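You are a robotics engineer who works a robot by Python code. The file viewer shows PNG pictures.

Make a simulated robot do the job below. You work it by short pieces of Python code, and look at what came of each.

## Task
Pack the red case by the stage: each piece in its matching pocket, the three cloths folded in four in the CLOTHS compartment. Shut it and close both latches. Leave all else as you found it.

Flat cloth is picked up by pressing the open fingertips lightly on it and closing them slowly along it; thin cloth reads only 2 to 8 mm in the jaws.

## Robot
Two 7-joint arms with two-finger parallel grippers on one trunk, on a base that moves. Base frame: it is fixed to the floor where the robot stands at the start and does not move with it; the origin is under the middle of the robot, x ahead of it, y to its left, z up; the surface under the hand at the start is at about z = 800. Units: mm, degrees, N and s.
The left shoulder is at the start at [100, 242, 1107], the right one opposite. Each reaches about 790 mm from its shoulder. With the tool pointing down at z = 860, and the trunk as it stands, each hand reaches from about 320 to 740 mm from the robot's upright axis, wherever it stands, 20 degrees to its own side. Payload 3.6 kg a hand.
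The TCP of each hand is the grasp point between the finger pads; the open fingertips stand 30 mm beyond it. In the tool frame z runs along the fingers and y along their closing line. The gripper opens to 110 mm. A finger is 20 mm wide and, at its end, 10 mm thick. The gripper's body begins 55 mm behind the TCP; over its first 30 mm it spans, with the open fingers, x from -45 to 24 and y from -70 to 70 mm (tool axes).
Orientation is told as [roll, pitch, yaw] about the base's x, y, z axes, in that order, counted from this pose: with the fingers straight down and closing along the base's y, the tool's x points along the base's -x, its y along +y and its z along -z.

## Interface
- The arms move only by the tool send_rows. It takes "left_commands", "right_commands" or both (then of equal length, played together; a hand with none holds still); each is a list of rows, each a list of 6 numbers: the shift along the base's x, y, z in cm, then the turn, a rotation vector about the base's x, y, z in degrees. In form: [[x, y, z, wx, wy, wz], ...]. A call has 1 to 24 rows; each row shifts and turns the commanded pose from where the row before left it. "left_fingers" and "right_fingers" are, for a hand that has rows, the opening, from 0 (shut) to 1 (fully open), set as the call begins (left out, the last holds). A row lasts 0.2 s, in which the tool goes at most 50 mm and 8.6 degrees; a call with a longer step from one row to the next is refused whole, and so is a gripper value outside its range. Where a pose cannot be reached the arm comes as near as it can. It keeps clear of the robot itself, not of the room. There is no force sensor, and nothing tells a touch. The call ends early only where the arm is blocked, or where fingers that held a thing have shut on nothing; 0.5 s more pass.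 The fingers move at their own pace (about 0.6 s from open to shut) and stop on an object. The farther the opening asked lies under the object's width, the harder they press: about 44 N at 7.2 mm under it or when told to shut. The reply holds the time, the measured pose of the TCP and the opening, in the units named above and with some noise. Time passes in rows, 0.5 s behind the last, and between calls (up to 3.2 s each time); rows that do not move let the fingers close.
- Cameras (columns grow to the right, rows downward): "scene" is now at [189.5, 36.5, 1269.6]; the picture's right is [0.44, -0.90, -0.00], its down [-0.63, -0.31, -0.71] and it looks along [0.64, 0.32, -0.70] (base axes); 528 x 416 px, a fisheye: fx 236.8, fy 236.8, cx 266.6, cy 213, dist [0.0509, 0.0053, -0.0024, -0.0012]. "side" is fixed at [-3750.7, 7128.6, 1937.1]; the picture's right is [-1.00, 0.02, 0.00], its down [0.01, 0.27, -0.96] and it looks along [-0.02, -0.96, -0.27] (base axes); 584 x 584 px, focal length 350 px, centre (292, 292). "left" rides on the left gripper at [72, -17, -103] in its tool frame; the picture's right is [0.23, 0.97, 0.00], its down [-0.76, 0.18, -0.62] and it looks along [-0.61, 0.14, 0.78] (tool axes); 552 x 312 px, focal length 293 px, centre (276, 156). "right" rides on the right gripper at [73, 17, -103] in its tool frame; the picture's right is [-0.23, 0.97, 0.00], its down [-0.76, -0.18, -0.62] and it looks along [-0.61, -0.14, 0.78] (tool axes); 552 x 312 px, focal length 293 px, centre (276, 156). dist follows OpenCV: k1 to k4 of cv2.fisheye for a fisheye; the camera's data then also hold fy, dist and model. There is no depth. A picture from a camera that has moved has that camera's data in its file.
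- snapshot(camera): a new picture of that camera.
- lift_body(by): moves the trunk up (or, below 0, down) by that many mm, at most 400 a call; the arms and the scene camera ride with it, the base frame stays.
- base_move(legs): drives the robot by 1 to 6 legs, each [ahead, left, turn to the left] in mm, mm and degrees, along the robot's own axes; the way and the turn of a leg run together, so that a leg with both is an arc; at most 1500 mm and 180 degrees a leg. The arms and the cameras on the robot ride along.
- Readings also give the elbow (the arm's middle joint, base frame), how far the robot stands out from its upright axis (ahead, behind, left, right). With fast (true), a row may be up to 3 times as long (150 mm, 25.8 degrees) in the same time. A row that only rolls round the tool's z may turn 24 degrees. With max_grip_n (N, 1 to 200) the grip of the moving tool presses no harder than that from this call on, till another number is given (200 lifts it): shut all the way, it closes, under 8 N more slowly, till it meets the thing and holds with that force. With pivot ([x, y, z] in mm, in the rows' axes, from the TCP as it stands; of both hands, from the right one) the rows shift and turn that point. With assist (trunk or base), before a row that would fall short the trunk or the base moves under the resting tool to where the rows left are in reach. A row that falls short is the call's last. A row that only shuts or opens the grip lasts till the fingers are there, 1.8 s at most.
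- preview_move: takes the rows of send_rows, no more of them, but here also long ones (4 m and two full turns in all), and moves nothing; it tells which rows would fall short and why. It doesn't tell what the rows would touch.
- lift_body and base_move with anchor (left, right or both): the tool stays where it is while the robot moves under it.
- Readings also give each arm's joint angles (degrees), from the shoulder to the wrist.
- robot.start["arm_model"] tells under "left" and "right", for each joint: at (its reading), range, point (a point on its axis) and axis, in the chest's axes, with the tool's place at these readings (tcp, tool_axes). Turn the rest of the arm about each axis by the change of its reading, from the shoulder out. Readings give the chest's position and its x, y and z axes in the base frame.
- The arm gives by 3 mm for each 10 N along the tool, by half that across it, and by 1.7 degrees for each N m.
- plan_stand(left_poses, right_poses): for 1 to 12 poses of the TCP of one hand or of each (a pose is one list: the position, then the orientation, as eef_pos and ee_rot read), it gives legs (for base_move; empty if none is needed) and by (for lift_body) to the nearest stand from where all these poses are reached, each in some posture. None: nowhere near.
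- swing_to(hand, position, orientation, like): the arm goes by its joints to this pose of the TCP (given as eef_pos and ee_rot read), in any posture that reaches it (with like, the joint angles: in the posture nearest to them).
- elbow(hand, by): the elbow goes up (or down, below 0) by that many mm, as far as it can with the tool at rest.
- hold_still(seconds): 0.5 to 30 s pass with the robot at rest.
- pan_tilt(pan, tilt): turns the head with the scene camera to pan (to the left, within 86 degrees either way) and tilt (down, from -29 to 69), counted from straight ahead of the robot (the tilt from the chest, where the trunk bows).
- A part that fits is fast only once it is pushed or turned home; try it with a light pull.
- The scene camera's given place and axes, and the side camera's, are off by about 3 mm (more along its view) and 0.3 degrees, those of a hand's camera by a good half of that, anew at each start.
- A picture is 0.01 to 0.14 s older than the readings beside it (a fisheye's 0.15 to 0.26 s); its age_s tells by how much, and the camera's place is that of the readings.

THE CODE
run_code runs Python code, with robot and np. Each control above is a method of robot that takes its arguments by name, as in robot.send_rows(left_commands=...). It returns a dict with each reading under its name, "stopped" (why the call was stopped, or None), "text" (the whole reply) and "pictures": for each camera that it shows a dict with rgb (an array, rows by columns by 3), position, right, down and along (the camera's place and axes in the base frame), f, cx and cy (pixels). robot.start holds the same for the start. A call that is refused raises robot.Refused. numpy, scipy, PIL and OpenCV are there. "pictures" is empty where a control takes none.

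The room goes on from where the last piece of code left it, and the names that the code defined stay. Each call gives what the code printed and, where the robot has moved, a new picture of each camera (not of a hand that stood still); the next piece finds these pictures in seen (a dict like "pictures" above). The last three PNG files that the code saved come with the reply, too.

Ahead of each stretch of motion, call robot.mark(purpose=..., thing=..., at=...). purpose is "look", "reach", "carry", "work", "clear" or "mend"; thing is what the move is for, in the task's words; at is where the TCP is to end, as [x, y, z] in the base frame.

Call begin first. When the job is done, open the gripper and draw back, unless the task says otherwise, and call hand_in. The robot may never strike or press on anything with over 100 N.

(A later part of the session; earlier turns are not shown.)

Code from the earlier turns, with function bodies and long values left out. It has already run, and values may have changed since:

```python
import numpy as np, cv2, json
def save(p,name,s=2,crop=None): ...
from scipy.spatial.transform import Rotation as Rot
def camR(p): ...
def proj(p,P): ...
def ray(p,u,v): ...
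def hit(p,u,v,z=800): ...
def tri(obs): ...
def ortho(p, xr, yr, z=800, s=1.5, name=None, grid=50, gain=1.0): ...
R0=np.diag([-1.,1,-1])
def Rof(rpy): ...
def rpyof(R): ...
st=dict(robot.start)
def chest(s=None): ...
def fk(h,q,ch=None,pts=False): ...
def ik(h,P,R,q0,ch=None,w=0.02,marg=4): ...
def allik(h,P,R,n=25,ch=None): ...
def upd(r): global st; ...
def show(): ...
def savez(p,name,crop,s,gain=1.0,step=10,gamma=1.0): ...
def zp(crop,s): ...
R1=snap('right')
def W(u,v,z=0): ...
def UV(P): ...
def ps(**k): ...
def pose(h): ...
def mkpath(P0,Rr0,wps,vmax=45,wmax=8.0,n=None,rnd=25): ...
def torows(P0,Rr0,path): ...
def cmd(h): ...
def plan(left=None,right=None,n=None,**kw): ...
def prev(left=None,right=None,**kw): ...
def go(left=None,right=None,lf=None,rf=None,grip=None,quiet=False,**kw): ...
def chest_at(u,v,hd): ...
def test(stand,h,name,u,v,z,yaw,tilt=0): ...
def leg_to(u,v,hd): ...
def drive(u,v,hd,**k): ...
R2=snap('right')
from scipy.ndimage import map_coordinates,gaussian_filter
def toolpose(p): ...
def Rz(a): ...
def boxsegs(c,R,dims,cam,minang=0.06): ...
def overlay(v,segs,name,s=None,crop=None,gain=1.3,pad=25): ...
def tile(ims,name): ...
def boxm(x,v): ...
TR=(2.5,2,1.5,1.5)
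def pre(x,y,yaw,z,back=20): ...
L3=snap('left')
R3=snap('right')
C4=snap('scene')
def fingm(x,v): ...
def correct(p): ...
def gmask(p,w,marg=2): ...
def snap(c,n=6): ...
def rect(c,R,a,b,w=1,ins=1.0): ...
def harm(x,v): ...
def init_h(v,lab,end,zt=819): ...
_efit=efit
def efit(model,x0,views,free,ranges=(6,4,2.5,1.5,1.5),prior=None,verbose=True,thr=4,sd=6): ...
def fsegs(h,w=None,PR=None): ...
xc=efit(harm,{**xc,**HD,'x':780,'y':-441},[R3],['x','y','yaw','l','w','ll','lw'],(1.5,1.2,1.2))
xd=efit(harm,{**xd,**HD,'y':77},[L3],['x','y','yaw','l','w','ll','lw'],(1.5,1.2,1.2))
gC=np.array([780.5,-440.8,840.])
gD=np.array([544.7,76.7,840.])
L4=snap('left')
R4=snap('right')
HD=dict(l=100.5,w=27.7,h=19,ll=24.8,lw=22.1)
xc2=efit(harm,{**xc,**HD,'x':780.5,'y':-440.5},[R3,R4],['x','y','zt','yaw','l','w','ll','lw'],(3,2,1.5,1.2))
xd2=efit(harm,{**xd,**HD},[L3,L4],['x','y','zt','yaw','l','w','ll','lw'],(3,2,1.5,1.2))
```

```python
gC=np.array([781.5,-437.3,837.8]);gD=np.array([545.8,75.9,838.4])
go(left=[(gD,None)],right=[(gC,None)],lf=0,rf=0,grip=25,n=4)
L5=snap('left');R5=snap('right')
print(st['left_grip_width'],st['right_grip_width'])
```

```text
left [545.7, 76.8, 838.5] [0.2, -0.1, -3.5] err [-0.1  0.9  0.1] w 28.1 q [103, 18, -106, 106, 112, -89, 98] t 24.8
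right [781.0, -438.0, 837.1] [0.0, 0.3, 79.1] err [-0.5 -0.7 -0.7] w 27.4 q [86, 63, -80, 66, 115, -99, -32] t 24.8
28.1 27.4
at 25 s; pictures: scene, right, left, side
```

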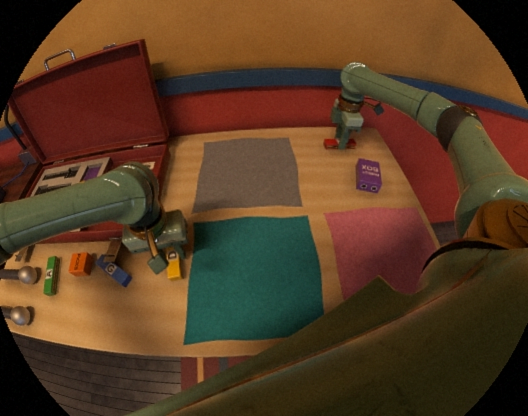

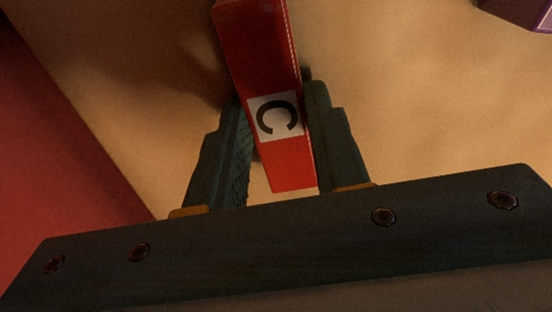

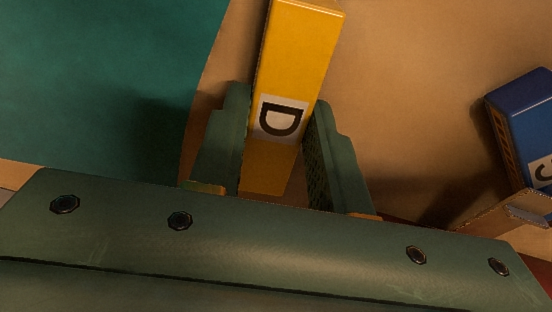

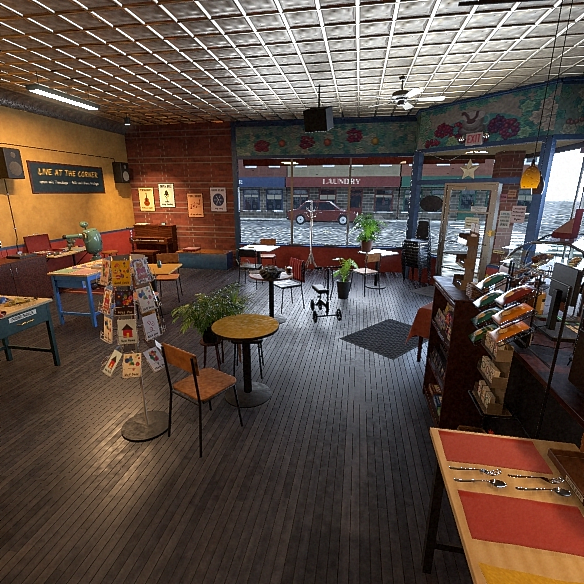

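```python
wl=[(gD+[0,0,60],None),(W(600,190,945),[0,0,-13])]
wr=[(gC+[0,0,70],None),(W(590,-340,975),[0,0,45])]
t=prev(left=wl,right=wr)
if 'short' not in t:
    robot.mark(purpose='carry',thing='harmonicas C and D',at=W(655,625,880).tolist())
    go(left=wl,right=wr)
    drive(140,400,25);show()
```

```text
10 every row is in reach
left [626.1, 68.2, 945.5] [0.0, 0.1, -13.1] err [0.4 0.5 0.5] w 27.0 q [112, 11, -98, 86, 131, -102, 79] t 27.5
right [510.9, -449.7, 974.3] [-0.1, 0.3, 45.1] err [-0.3  0.2 -0.7] w 27.0 q [100, 113, -76, 132, 139, -120, 30] t 27.5
leg [1.881e+02 3.888e+02 3.000e-01] now u,v,hd [139.8 403.5] 24.9
left [717.0, 497.3, 944.9] [0.0, 0.0, -12.8] grip 27.0 q [113.0, 10.0, -98.0, 86.0, 132.0, -102.0, 81.0]
right [605.5, -20.7, 975.7] [-0.1, 0.3, 45.4] grip 27.0 q [101.0, 115.0, -77.0, 131.0, 139.0, -120.0, 26.0]
base [216.8, 367.9, 13.5] chest [300.3, 400.0, 1114.4] t 30.7
at 31 s; pictures: scene, right, left, side
```

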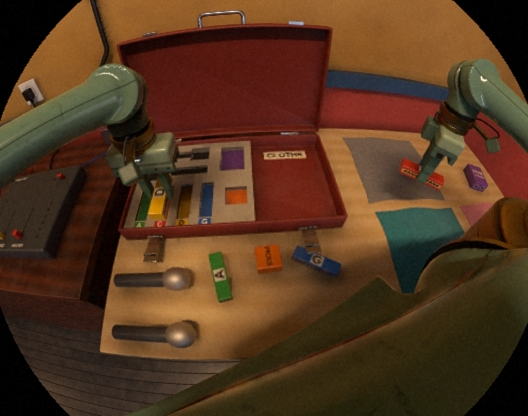

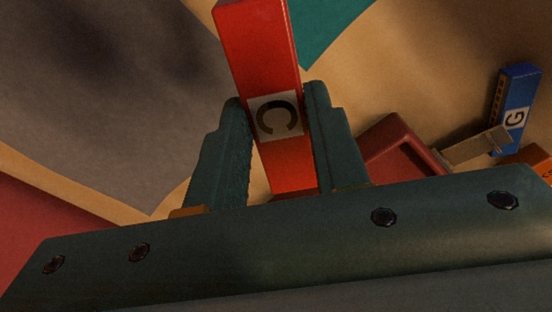

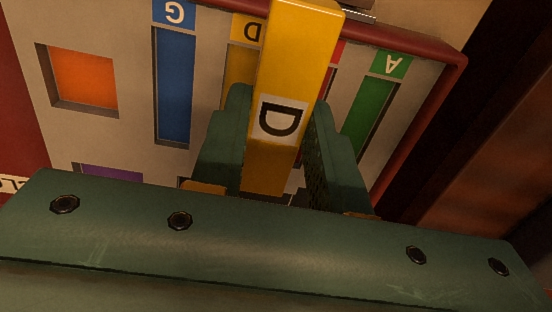

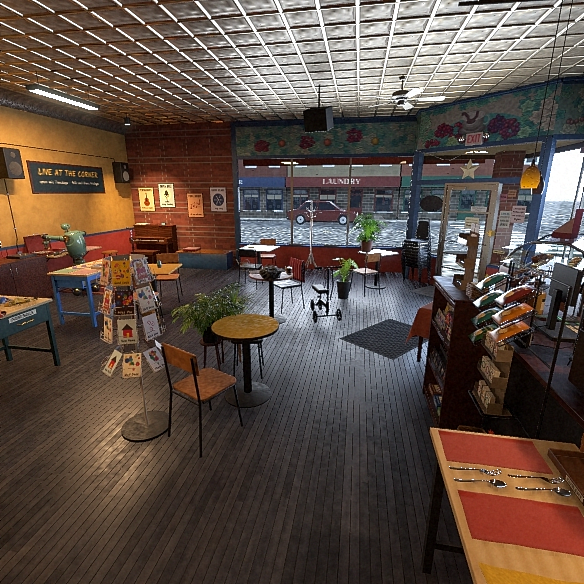

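```python
L6=snap('left');R6=snap('right');C5=snap('scene')
def addmask(p,pts,marg=3):
    m=np.zeros((312,552),np.uint8);cv2.fillConvexPoly(m,cv2.convexHull(np.clip(proj(p,np.array(pts)),-3000,3000).round().astype(np.int32)),1)
    m=cv2.dilate(m,np.ones((2*marg+1,2*marg+1),np.uint8))>0;p['mask2']=m if p.get('mask2') is None else (m|p['mask2'])
def held(x,v):
    P,R=toolpose(v);Rt=R@R0   # tool with z up, x forward
    Rr=Rt@Rot.from_euler('zyx',[x['yaw'],x['pitch'],x['roll']],degrees=True).as_matrix();top=P+Rt@[x['a'],x['b'],x['zt']]
    S=boxsegs(top-Rr[:,2]*x['h']/2,Rr,[x['l'],x['w'],x['h']],v['position'])
    S=[(a,b,w*(1 if min((a-top)@Rr[:,2],(b-top)@Rr[:,2])>-1 else .3)) for a,b,w in S]
    return S+(rect(top,Rr,x['ll'],x['lw'],1.5) if 'll' in x else [])
def nomask(p): return {**p,'mask':gbody(p),'mask2':None}
def gbody(p):
    P,R=toolpose(p);m=np.zeros((312,552),np.uint8)
    uv=proj(p,np.array([[x,y,z] for x in(-45,24) for y in(-72,72) for z in(-55.2,-85)])@R.T+P);cv2.fillConvexPoly(m,cv2.convexHull(np.clip(uv,-3000,3000).round().astype(np.int32)),1);return m>0
HD=dict(l=101,w=28,h=19,ll=25.2,lw=22.4)
hD=efit(held,dict(a=0,b=0,zt=-21,yaw=0,pitch=0,roll=0,**HD),[nomask(L6)],['a','b','zt','yaw'],(3,2,1.5,1.2))
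hD=efit(held,hD,[nomask(L6)],['a','b','zt','yaw','l','ll','lw','pitch'],(1.5,1.2))
hC=efit(held,dict(a=0,b=0,zt=-21,yaw=0,pitch=0,roll=0,**HD),[nomask(R6)],['a','b','zt','yaw'],(3,2,1.5,1.2))
hC=efit(held,hC,[nomask(R6)],['a','b','zt','yaw','l','ll','lw','pitch'],(1.5,1.2))
tile([overlay(L6,held(hD,L6),None,4),overlay(R6,held(hC,R6),None,4)],'a.png')
def cf(x,y): 
    d=Rz(12.8)@[x-774,y-463,0];return d[:2].round(1)
print([cf(*p) for p in [(752,342),(884.5,322),(896.5,538.3),(876.5,453.5),(933.5,406),(953.3,490.3),(1015,561),(945,257),(671,318),(740,622)]])
ortho(L6,(680,860),(280,660),835,4,'b.png',20,1.5)
savez(C5,'c.png',(95,0,365,360),4,1.3)
```

```text
{'a': 0.47, 'b': 0.66, 'zt': -19.48, 'yaw': -0.25} n 248 med 0.2
{'a': 1.01, 'b': 0.85, 'zt': -20.41, 'yaw': -0.42, 'l': 100.97, 'll': 25.36, 'lw': 22.7, 'pitch': -0.65} n 272 med 0.12
{'a': 1.14, 'b': -0.47, 'zt': -21.53, 'yaw': -0.27} n 229 med 0.11
{'a': 1.54, 'b': -0.59, 'zt': -22.12, 'yaw': -0.71, 'l': 104.8, 'll': 25.85, 'lw': 22.61, 'pitch': 1.87} n 274 med 0.11
[array([   5.4, -122.9]), array([ 139., -113.]), array([102.8, 100.6]), array([102.1,  13.4]), array([168.2, -20.2]), array([168.8,  66.3]), array([213.3, 149. ]), array([ 212.4, -163. ]), array([ -68.3, -164.2]), array([-68.4, 147.5])]
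at 31 s; pictures: a.png, b.png, c.png
```

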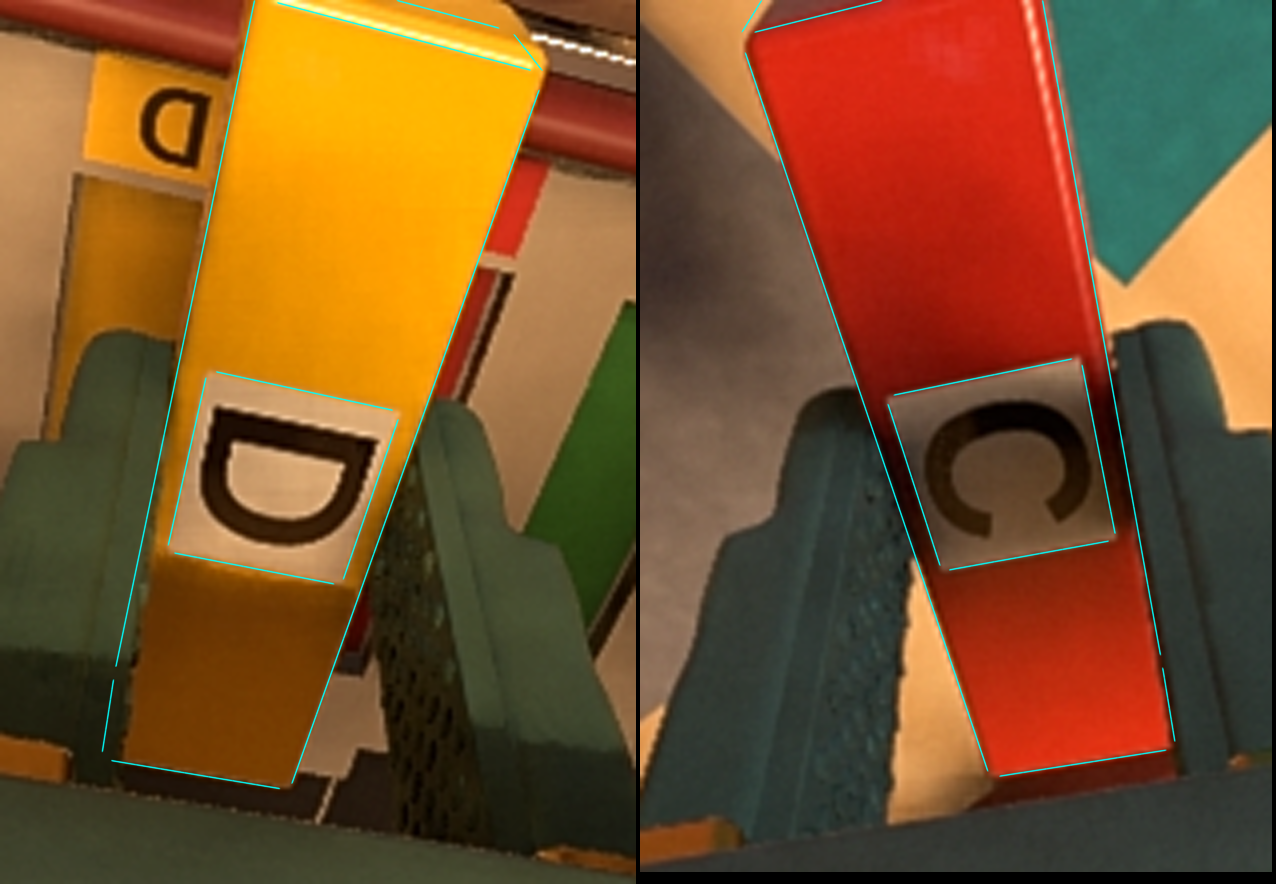

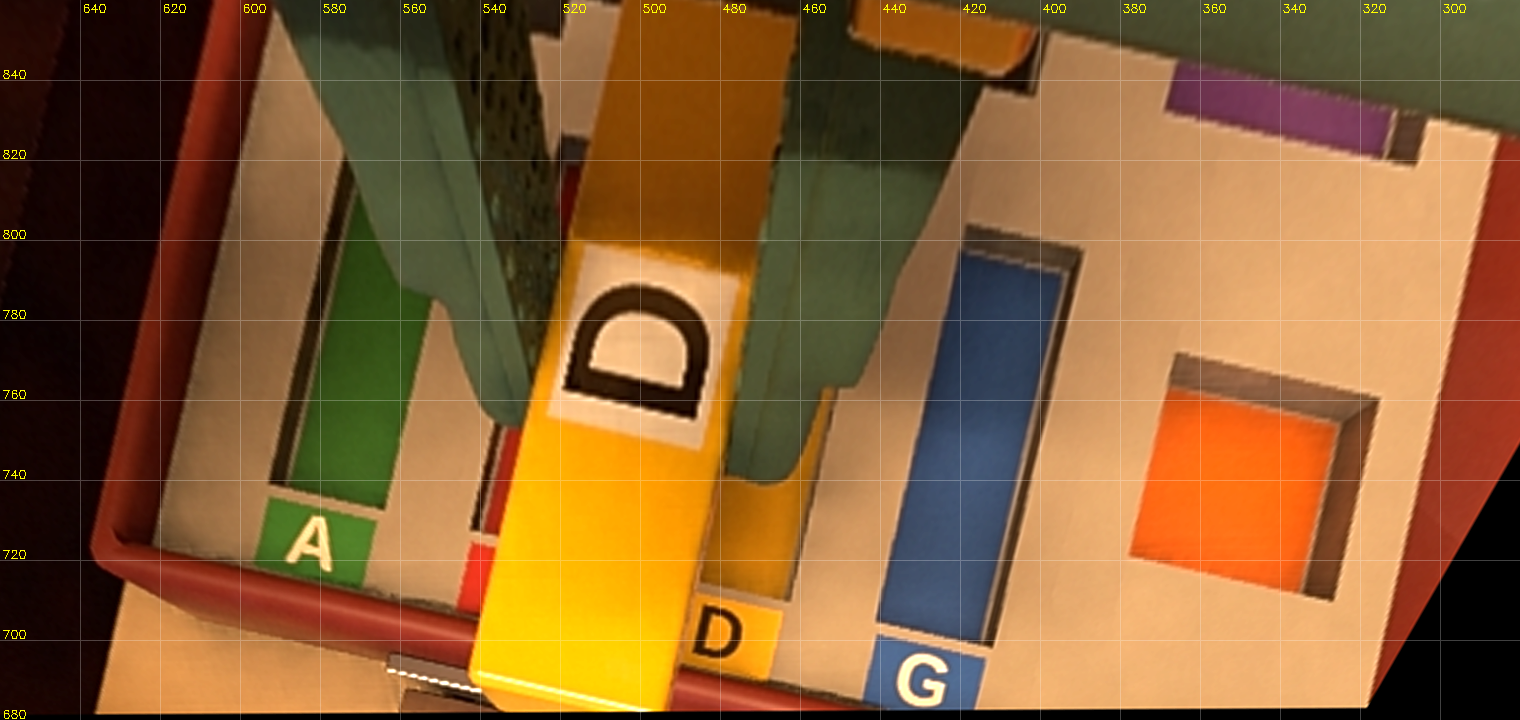

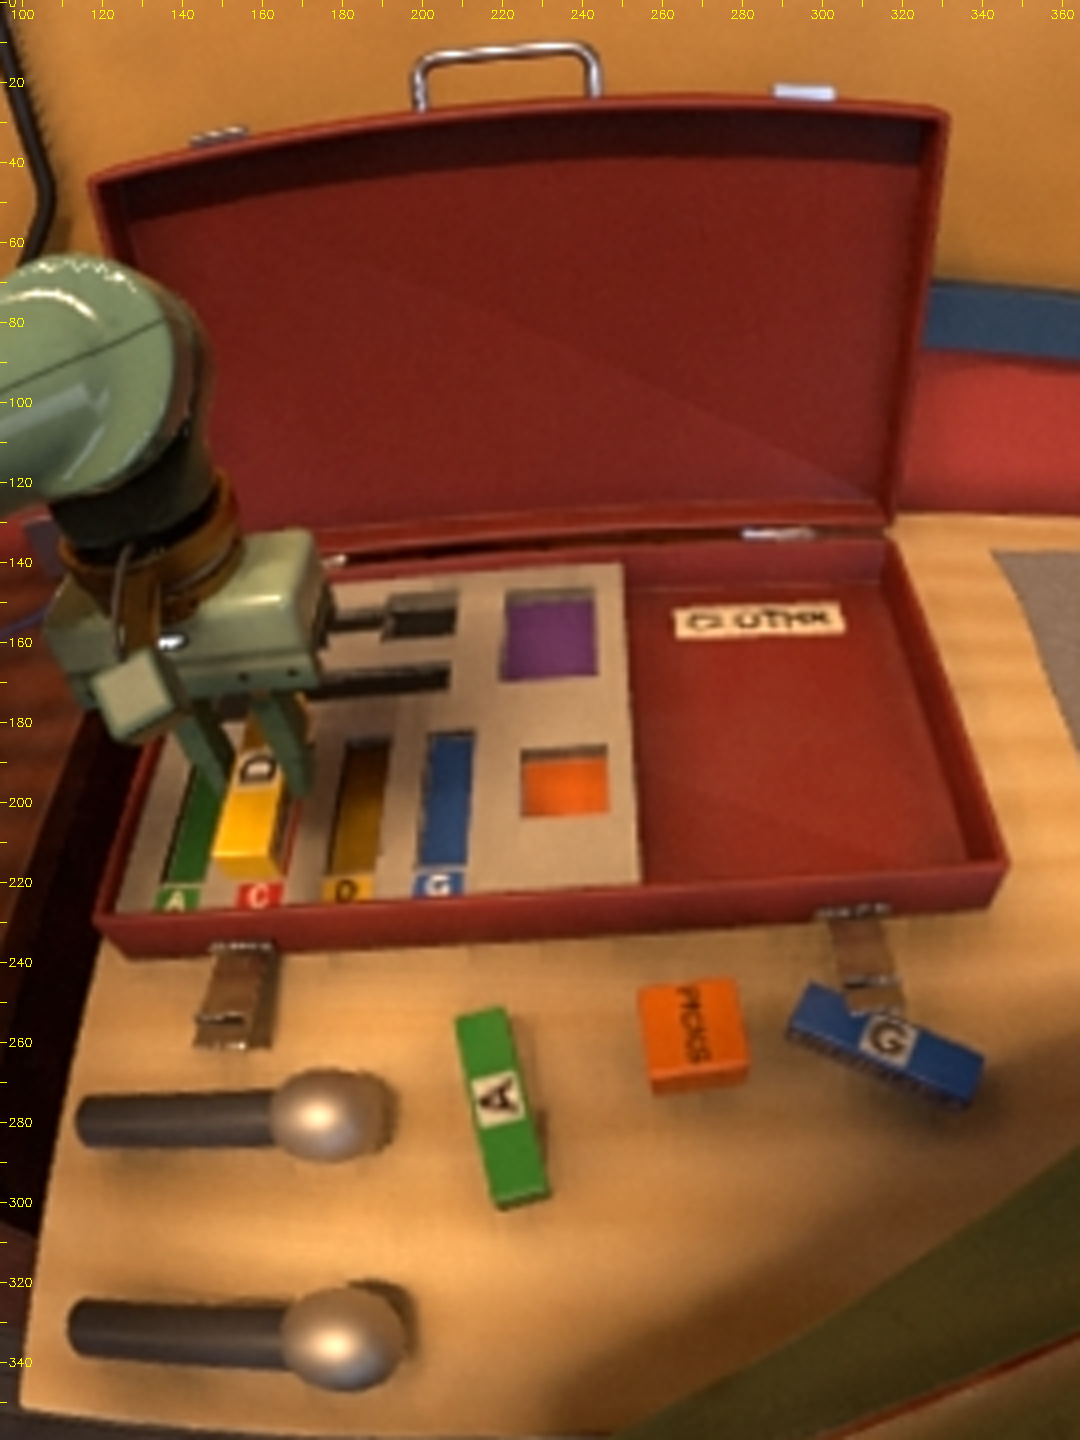

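```python
FM=dict(pitch=52.5,hl=102.5,hw=30.2,oa=5.0,ob=-122.5,ol=52,ow=52,pa=138,pb=-112.5,pl=93,pw=64.5,fr=-163.5,
 m1a=101.5,m1b=100.5,mh=51.5,mw=26.5,ml=122,m2a=167.5,m2b=-20)
def foamT(x):
    return np.array([x['x'],x['y'],x['z']]),Rz(x['yaw'])@Rot.from_euler('xy',[x.get('rx',0),x.get('ry',0)],degrees=True).as_matrix()
def foam(x,v):
    c,R=foamT(x);S=[]
    pk=lambda a,b,l,w:rect(c+R@[a,b,0],R,l,w,1,1.5)
    for k in(-1,0,1,2): S+=pk(0,k*x['pitch'],x['hl'],x['hw'])
    S+=pk(x['oa'],x['ob'],x['ol'],x['ow'])+pk(x['pa'],x['pb'],x['pl'],x['pw'])
    for a,b,s in((x['m1a'],x['m1b'],-1),(x['m2a'],x['m2b'],1)):
        h=x['mh']/2;w=x['mw']/2;e=h+x['ml']
        poly=[(h,-h),(h,h),(w,h),(w,e),(-w,e),(-w,h),(-h,h),(-h,-h)]
        for i in range(8):
            p0,p1=[c+R@[a+q[0],b+s*q[1],0] for q in(poly[i],poly[(i+1)%8])];d=(p1-p0)/np.linalg.norm(p1-p0)*1.5;S.append((p0+d,p1-d,1))
    S.append((c+R@[-60,x['fr'],0],c+R@[205,x['fr'],0],.6))
    return S
def heldmask(p,hx): addmask(p,[g[k] for g in held(hx,p) for k in(0,1)],3)
heldmask(L6,hD)
g=np.array([751.3,415.5,0])+Rz(-13)@[0,52.5,0]
f6=efit(foam,{**FM,'x':g[0],'y':g[1],'z':835,'yaw':-13.0},[L6],['x','y','yaw'],(3,2,1.5))
f6=efit(foam,f6,[L6],['x','y','yaw','rx','ry','pitch','hl','hw','oa','ob','ol','ow','fr'] if not f6.update(rx=0,ry=0) else 0,(1.5,1.2,1.2),prior={'rx':(0,1),'ry':(0,1)})
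overlay(L6,foam(f6,L6),'a.png',3.3,(20,0,490,230))
```

```text
{'x': 762.81, 'y': 466.49, 'yaw': -12.74} n 363 med 0.25
{'x': 762.53, 'y': 465.87, 'yaw': -12.88, 'rx': -0.31, 'ry': 0.02, 'pitch': 51.96, 'hl': 102.12, 'hw': 30.13, 'oa': 5.04, 'ob': -120.92, 'ol': 52.15, 'ow': 52.15, 'fr': -161.12} n 442 med 0.04
at 31 s; pictures: a.png
```

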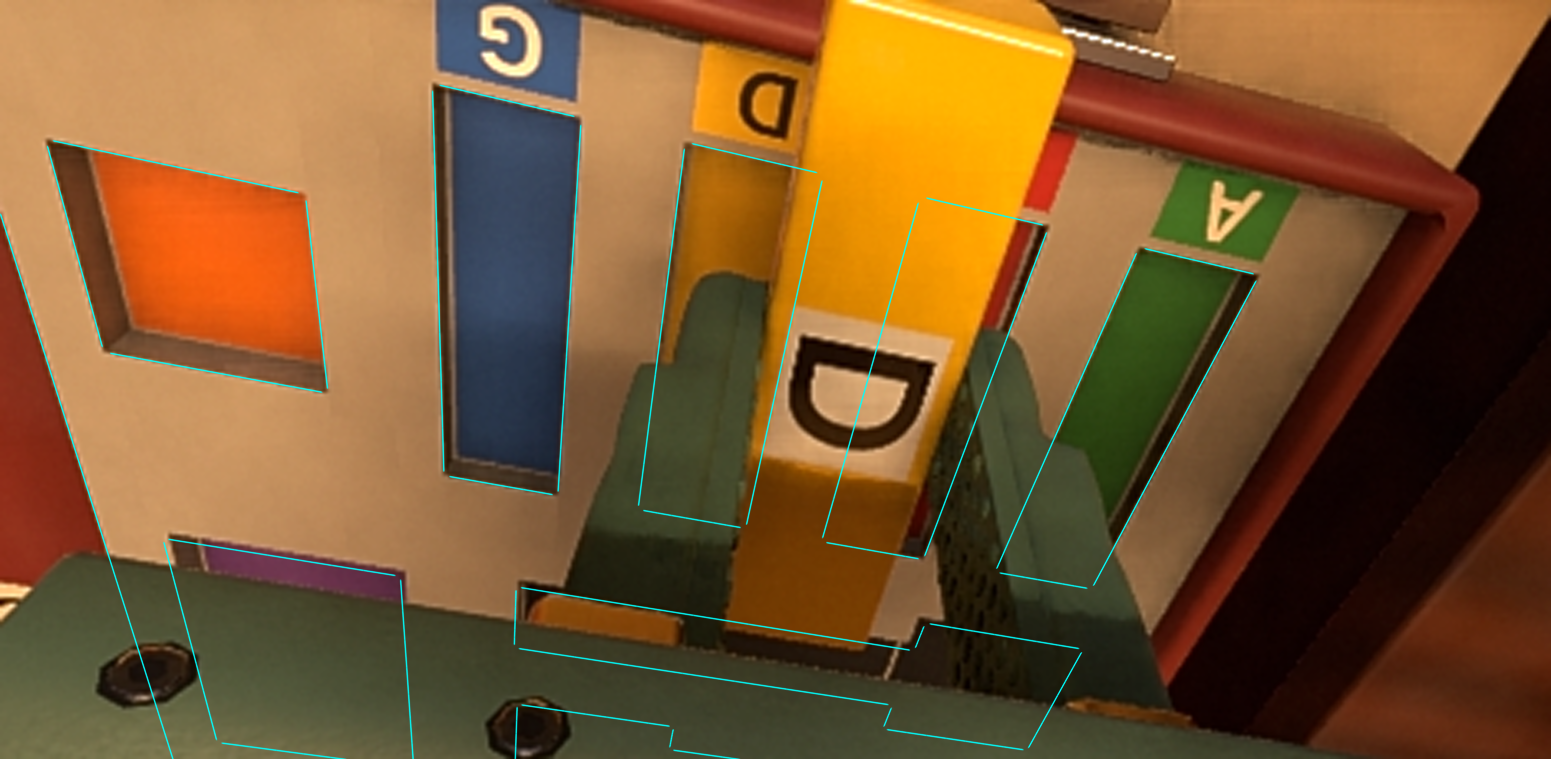

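```python
def pocket(f,name):
    c,R=foamT(f)
    ab={'G':(0,-f['pitch']),'D':(0,0),'C':(0,f['pitch']),'A':(0,2*f['pitch']),'O':(f['oa'],f['ob']),'P':(f['pa'],f['pb']),'M1':(f['m1a'],f['m1b']),'M2':(f['m2a'],f['m2b'])}[name]
    return c+R@[*ab,0]
def relerr(f,name,hx,v):
    P,R=toolpose(v);Rt=R@R0;Rr=Rt@Rot.from_euler('zyx',[hx['yaw'],hx['pitch'],hx['roll']],degrees=True).as_matrix()
    bot=P+Rt@[hx['a'],hx['b'],hx['zt']]-Rr[:,2]*hx['h'];c,Rf=foamT(f)
    d=pocket(f,name)-bot;rv=np.degrees(Rot.from_matrix(Rf@Rr.T).as_rotvec())
    print('to go (along,across,up)',(Rf.T@d).round(2),'turn',(Rf.T@rv).round(2));return d,rv
def moveby(h,d,rv=(0,0,0)):
    P,R=cmd(h);return (P+np.array(d,float),Rot.from_rotvec(np.radians(rv)).as_matrix()@R)
FM={k:f6[k] for k in FM};FM.update(pa=137,pb=-111,m1a=100.5,m1b=99.5,m2a=166,m2b=-20)
d,rv=relerr(f6,'D',hD,L6)
robot.mark(purpose='carry',thing='harmonica D',at=(cmd('left')[0]+d).tolist())
go(left=[moveby('left',d+[0,0,25],[0,0,rv[2]]),moveby('left',d+[0,0,5],[0,0,rv[2]])],vmax=35)
L7=snap('left')
hD=efit(held,hD,[nomask(L7)],['a','b','zt','yaw','pitch'],(1.5,1.2));heldmask(L7,hD)
f7=efit(foam,f6,[L7],['x','y','z','yaw'],(5,3,2,1.5))
f7=efit(foam,f7,[L7],['x','y','z','yaw','rx','ry'],(1.5,1.2),prior={'rx':(0,1),'ry':(0,1)})
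d,rv=relerr(f7,'D',hD,L7)
overlay(L7,foam(f7,L7),'a.png',2.8,(0,0,552,240))
```

```text
to go (along,across,up) [ 50.41 -20.89 -70.84] turn [-0.25  0.58  0.29]
left [761.3, 463.5, 879.5] [-0.2, 0.0, -12.7] err [-0.1 -1.8  0.3] w 27.0 q [104, -1, -99, 68, 124, -99, 72] t 32.7
{'a': 0.93, 'b': 0.86, 'zt': -20.33, 'yaw': -0.09, 'pitch': -0.34} n 252 med 0.08
{'x': 763.4, 'y': 465.59, 'z': 835.22, 'yaw': -12.76} n 605 med 0.15
{'x': 763.35, 'y': 465.74, 'z': 835.33, 'yaw': -12.83, 'rx': -0.53, 'ry': -0.02} n 606 med 0.08
to go (along,across,up) [ 0.82  2.02 -5.04] turn [-0.27  0.25 -0.06]
at 33 s; pictures: scene, left, side, a.png
```

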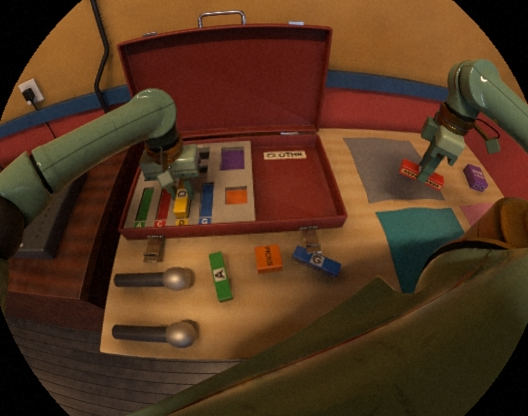

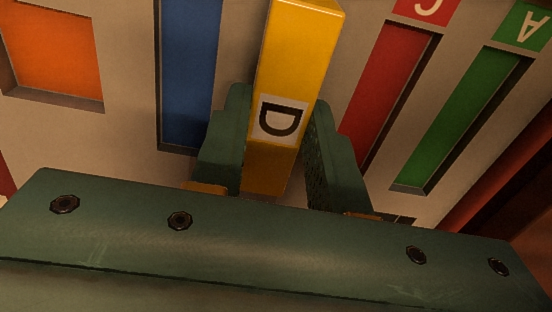

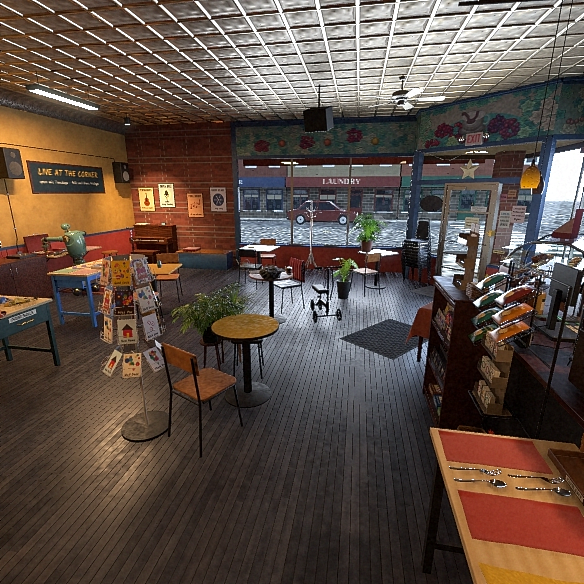

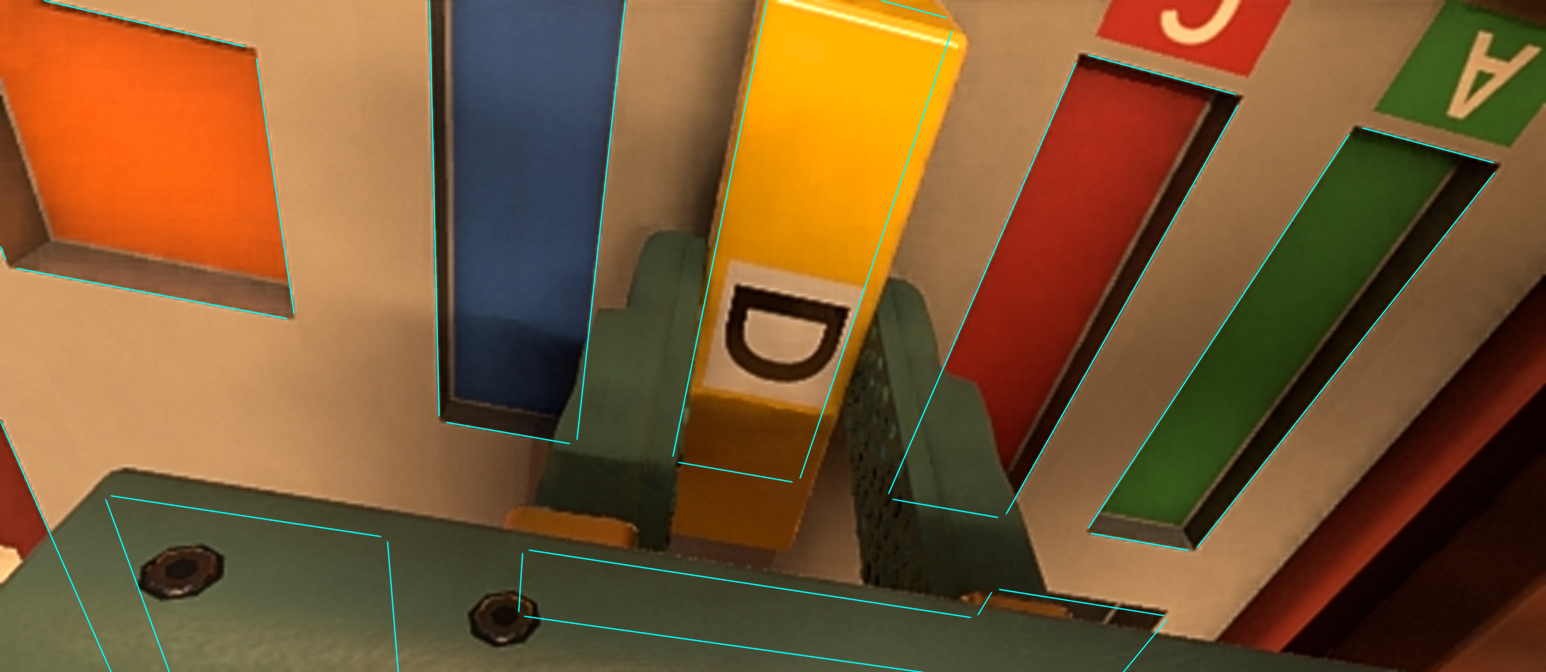

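```python
HD=dict(l=100,w=27.7,h=19,ll=25,lw=22.4)
hD=efit(held,{**hD,**HD},[nomask(L7)],['a','b','zt','yaw','pitch'],(1.5,1.2))
def depth(f,v,name,half,u,vv):
    c,R=foamT(f);p0=pocket(f,name)+R[:,0]*half;dd=ray(v,u,vv);t=(p0-v['position'])@R[:,0]/(dd@R[:,0]);return (R.T@(v['position']+t*dd-p0))[2]
z=zp((0,0),2.8)
print(depth(f7,L7,'G',51,*z(505,405)),depth(f7,L7,'A',51,*z(1145,520)),depth(f7,L7,'O',26,*z(170,262)))
d,rv=relerr(f7,'D',hD,L7)
go(left=[moveby('left',[d[0],d[1],-3.0],[0,0,rv[2]])],n=2)
def remeasure(h,hx,f,name,free=('a','b','zt','yaw','pitch'),rg=(3,2,1.5),model=None):
    v=snap(h);model=model or held
    hx=efit(model,hx,[nomask(v)],list(free),(2,1.5,1.2));addmask(v,[g[k] for g in model(hx,v) for k in(0,1)],3)
    f=efit(foam,f,[v],['x','y','z','yaw'],rg,verbose=False)
    f=efit(foam,f,[v],['x','y','z','yaw','rx','ry'],(1.5,1.2),prior={'rx':(0,1),'ry':(0,1)})
    d,rv=relerr(f,name,hx,v);return v,hx,f,d,rv
L8,hD,f8,d,rv=remeasure('left',hD,f7,'D')
```

```text
{'a': 0.12, 'b': 0.66, 'zt': -18.99, 'yaw': -0.09, 'pitch': -0.36} n 251 med 0.13
-9.606313069775306 -8.901551260142751 -12.12374945452548
to go (along,across,up) [ 1.62  2.24 -6.38] turn [-0.27  0.27 -0.05]
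left [763.4, 465.5, 876.5] [-0.3, 0.1, -12.8] err [-0.1 -1.6  0.3] w 27.0 q [103, -1, -99, 67, 124, -99, 72] t 33.2
{'a': 0.05, 'b': 0.63, 'zt': -18.85, 'yaw': -0.03, 'pitch': -0.24} n 232 med 0.12
{'x': 763.4, 'y': 465.7, 'z': 835.31, 'yaw': -12.83, 'rx': -0.54, 'ry': -0.04} n 606 med 0.06
to go (along,across,up) [ 0.19 -0.14 -3.6 ] turn [-0.23  0.09 -0.09]
at 33 s; pictures: scene, side
```

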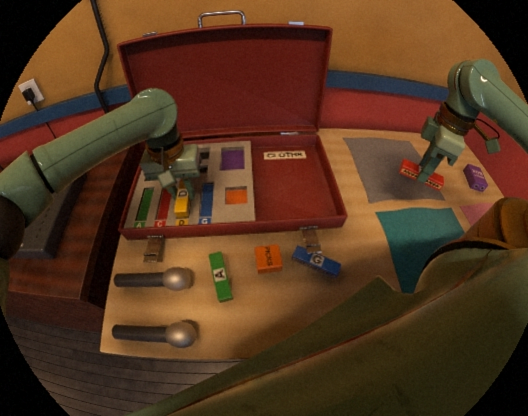

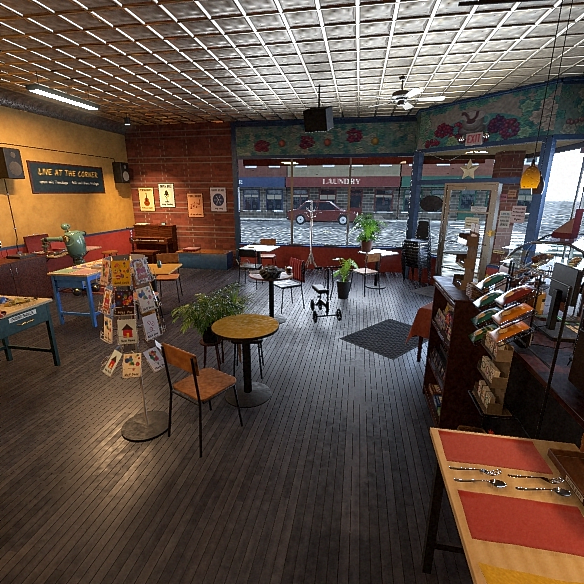

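```python
go(left=[moveby('left',[0.15,-0.15,-10.5])],n=3)
L9,hD2,f9,d,rv=remeasure('left',hD,f8,'D')
savez(L9,'a.png',(100,0,450,220),4,1.3)
```

```text
left [764.5, 465.1, 868.3] [0.0, 0.4, -12.6] err [ 0.9 -1.8  2.6] w 27.2 q [102, -2, -99, 66, 123, -99, 71] t 34.1
{'a': 0.57, 'b': 0.67, 'zt': -18.46, 'yaw': -0.03, 'pitch': 2.48} n 244 med 0.1
{'x': 763.38, 'y': 465.9, 'z': 835.33, 'yaw': -12.82, 'rx': -0.55, 'ry': -0.04} n 626 med 0.06
to go (along,across,up) [-0.57 -0.38  4.3 ] turn [-0.55 -2.94 -0.27]
at 34 s; pictures: scene, left, side, a.png
```

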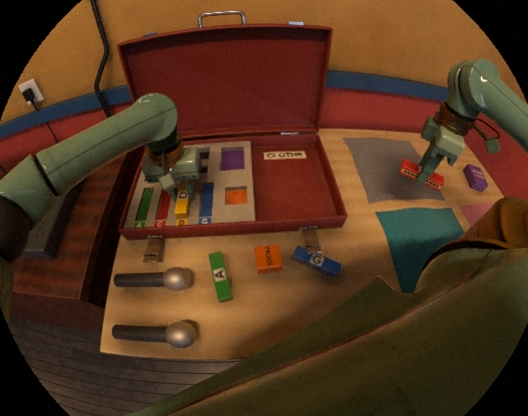

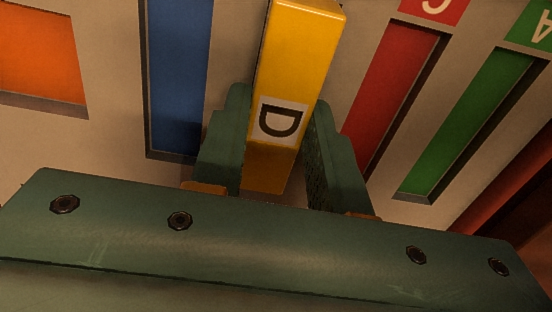

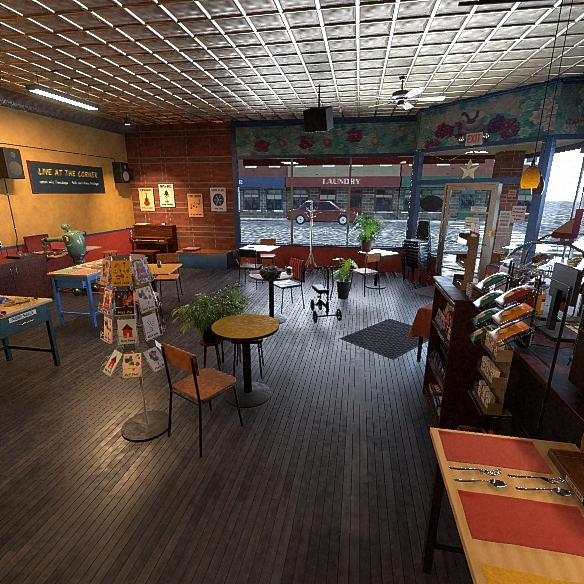

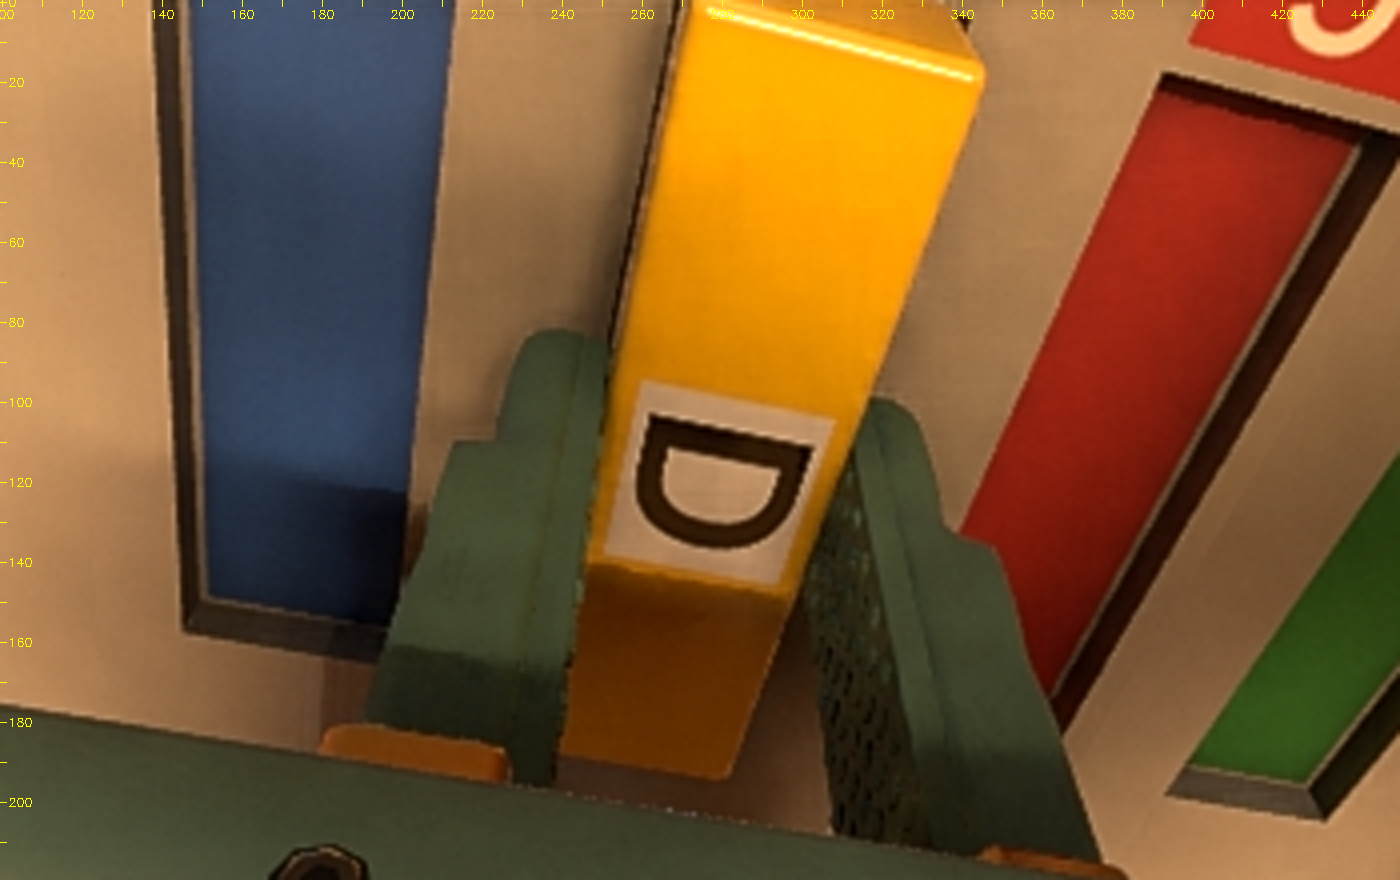

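```python
fw=Rz(-12.8)@np.array([1.,0,0]);lf_=Rz(-12.8)@np.array([0,1.,0])
go(left=[moveby('left',fw*2.0-lf_*0.4+[0,0,1.3])],n=2)
L9,hD2,f9,d,rv=remeasure('left',hD2,f9,'D')
savez(L9,'a.png',(200,0,400,120),7,1.3)
```

```text
left [765.5, 465.0, 867.0] [0.1, 0.1, -12.6] err [ 0.  -1.1  0. ] w 27.0 q [102, -2, -99, 66, 123, -98, 71] t 34.8
{'a': 0.63, 'b': 0.69, 'zt': -18.51, 'yaw': -0.05, 'pitch': 2.49} n 258 med 0.12
{'x': 763.45, 'y': 465.79, 'z': 835.37, 'yaw': -12.84, 'rx': -0.56, 'ry': -0.03} n 628 med 0.05
to go (along,across,up) [-1.71 -0.42  5.77] turn [-0.61 -2.69 -0.24]
at 35 s; pictures: scene, side, a.png
```

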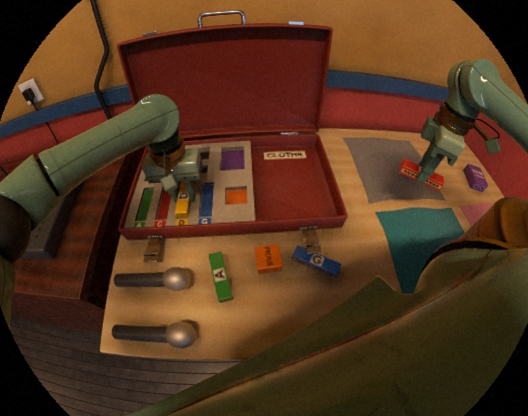

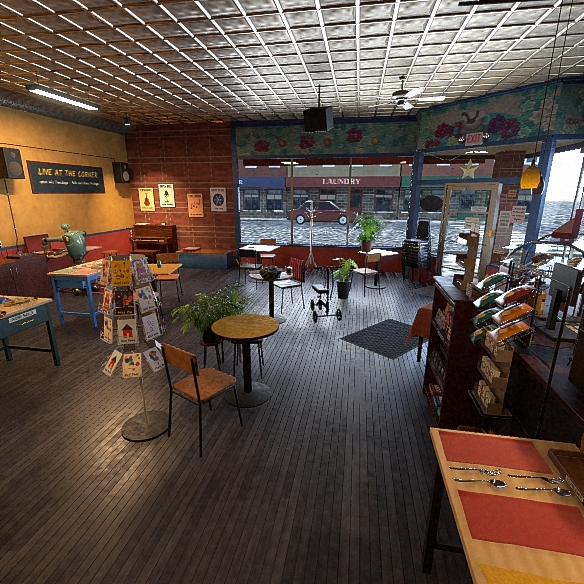

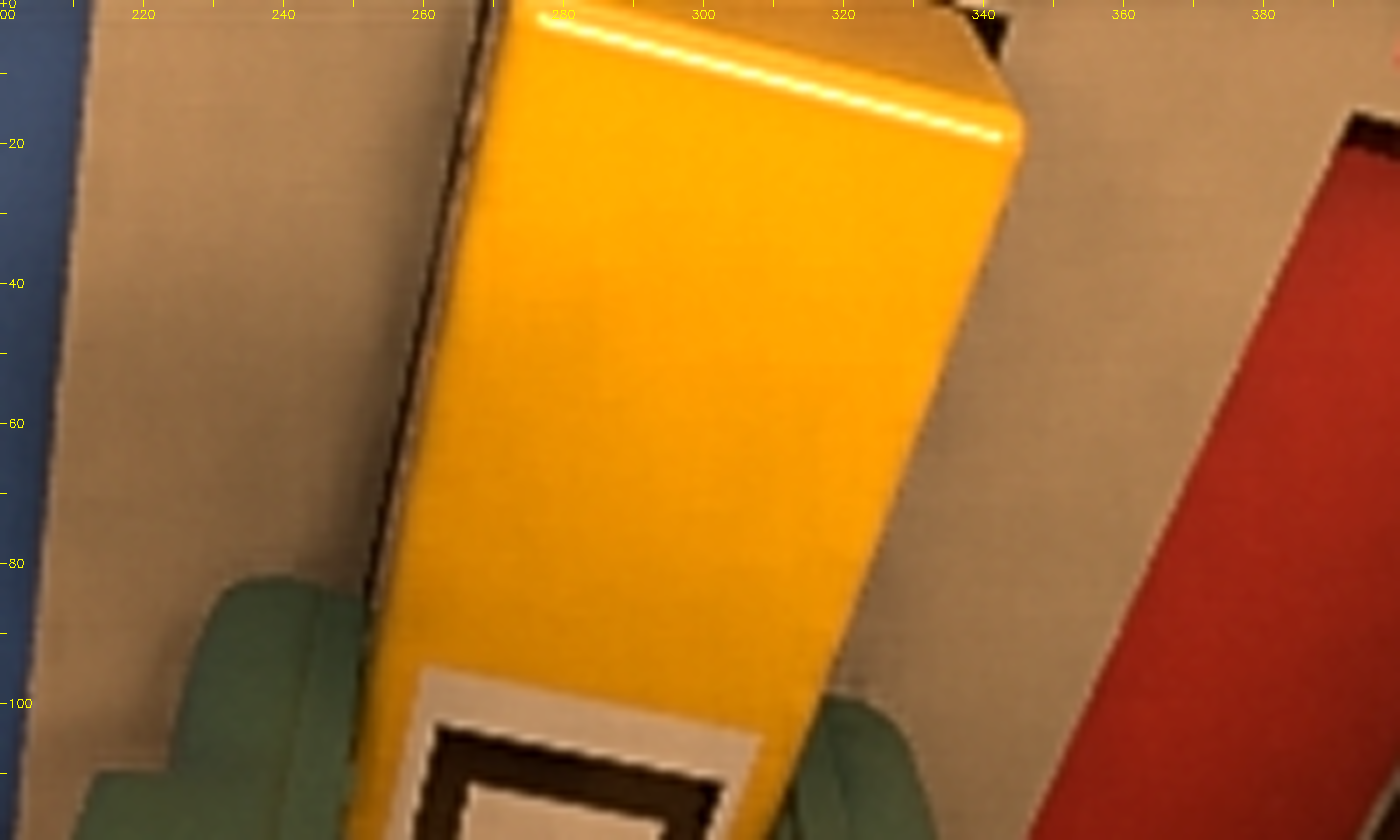

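```python
z=zp((290,30),5.5)
xg=init_h(L3,z(930,495),z(835,235),817.5);xg['yaw']+=180;xg.update(HD);xg['h']=18
xg=efit(harm,xg,[L3],['x','y','yaw'],(3,2,1.5));xg=efit(harm,xg,[L3],['x','y','yaw','zt','h'],(1.5,1.2))
savez(R6,'a.png',(400,50,552,190),8,1.8)
overlay(L3,harm(xg,L3),'b.png',6,(380,30,552,215),1.6)
savez(L5,'c.png',(420,50,552,260),5,2.0)
```

```text
half len 47.5
{'x': 551.12, 'y': 230.59, 'yaw': 45.87} n 217 med 0.37
{'x': 552.05, 'y': 232.39, 'yaw': 45.86, 'zt': 815.46, 'h': 23.86} n 237 med 0.17
at 35 s; pictures: a.png, b.png, c.png
```

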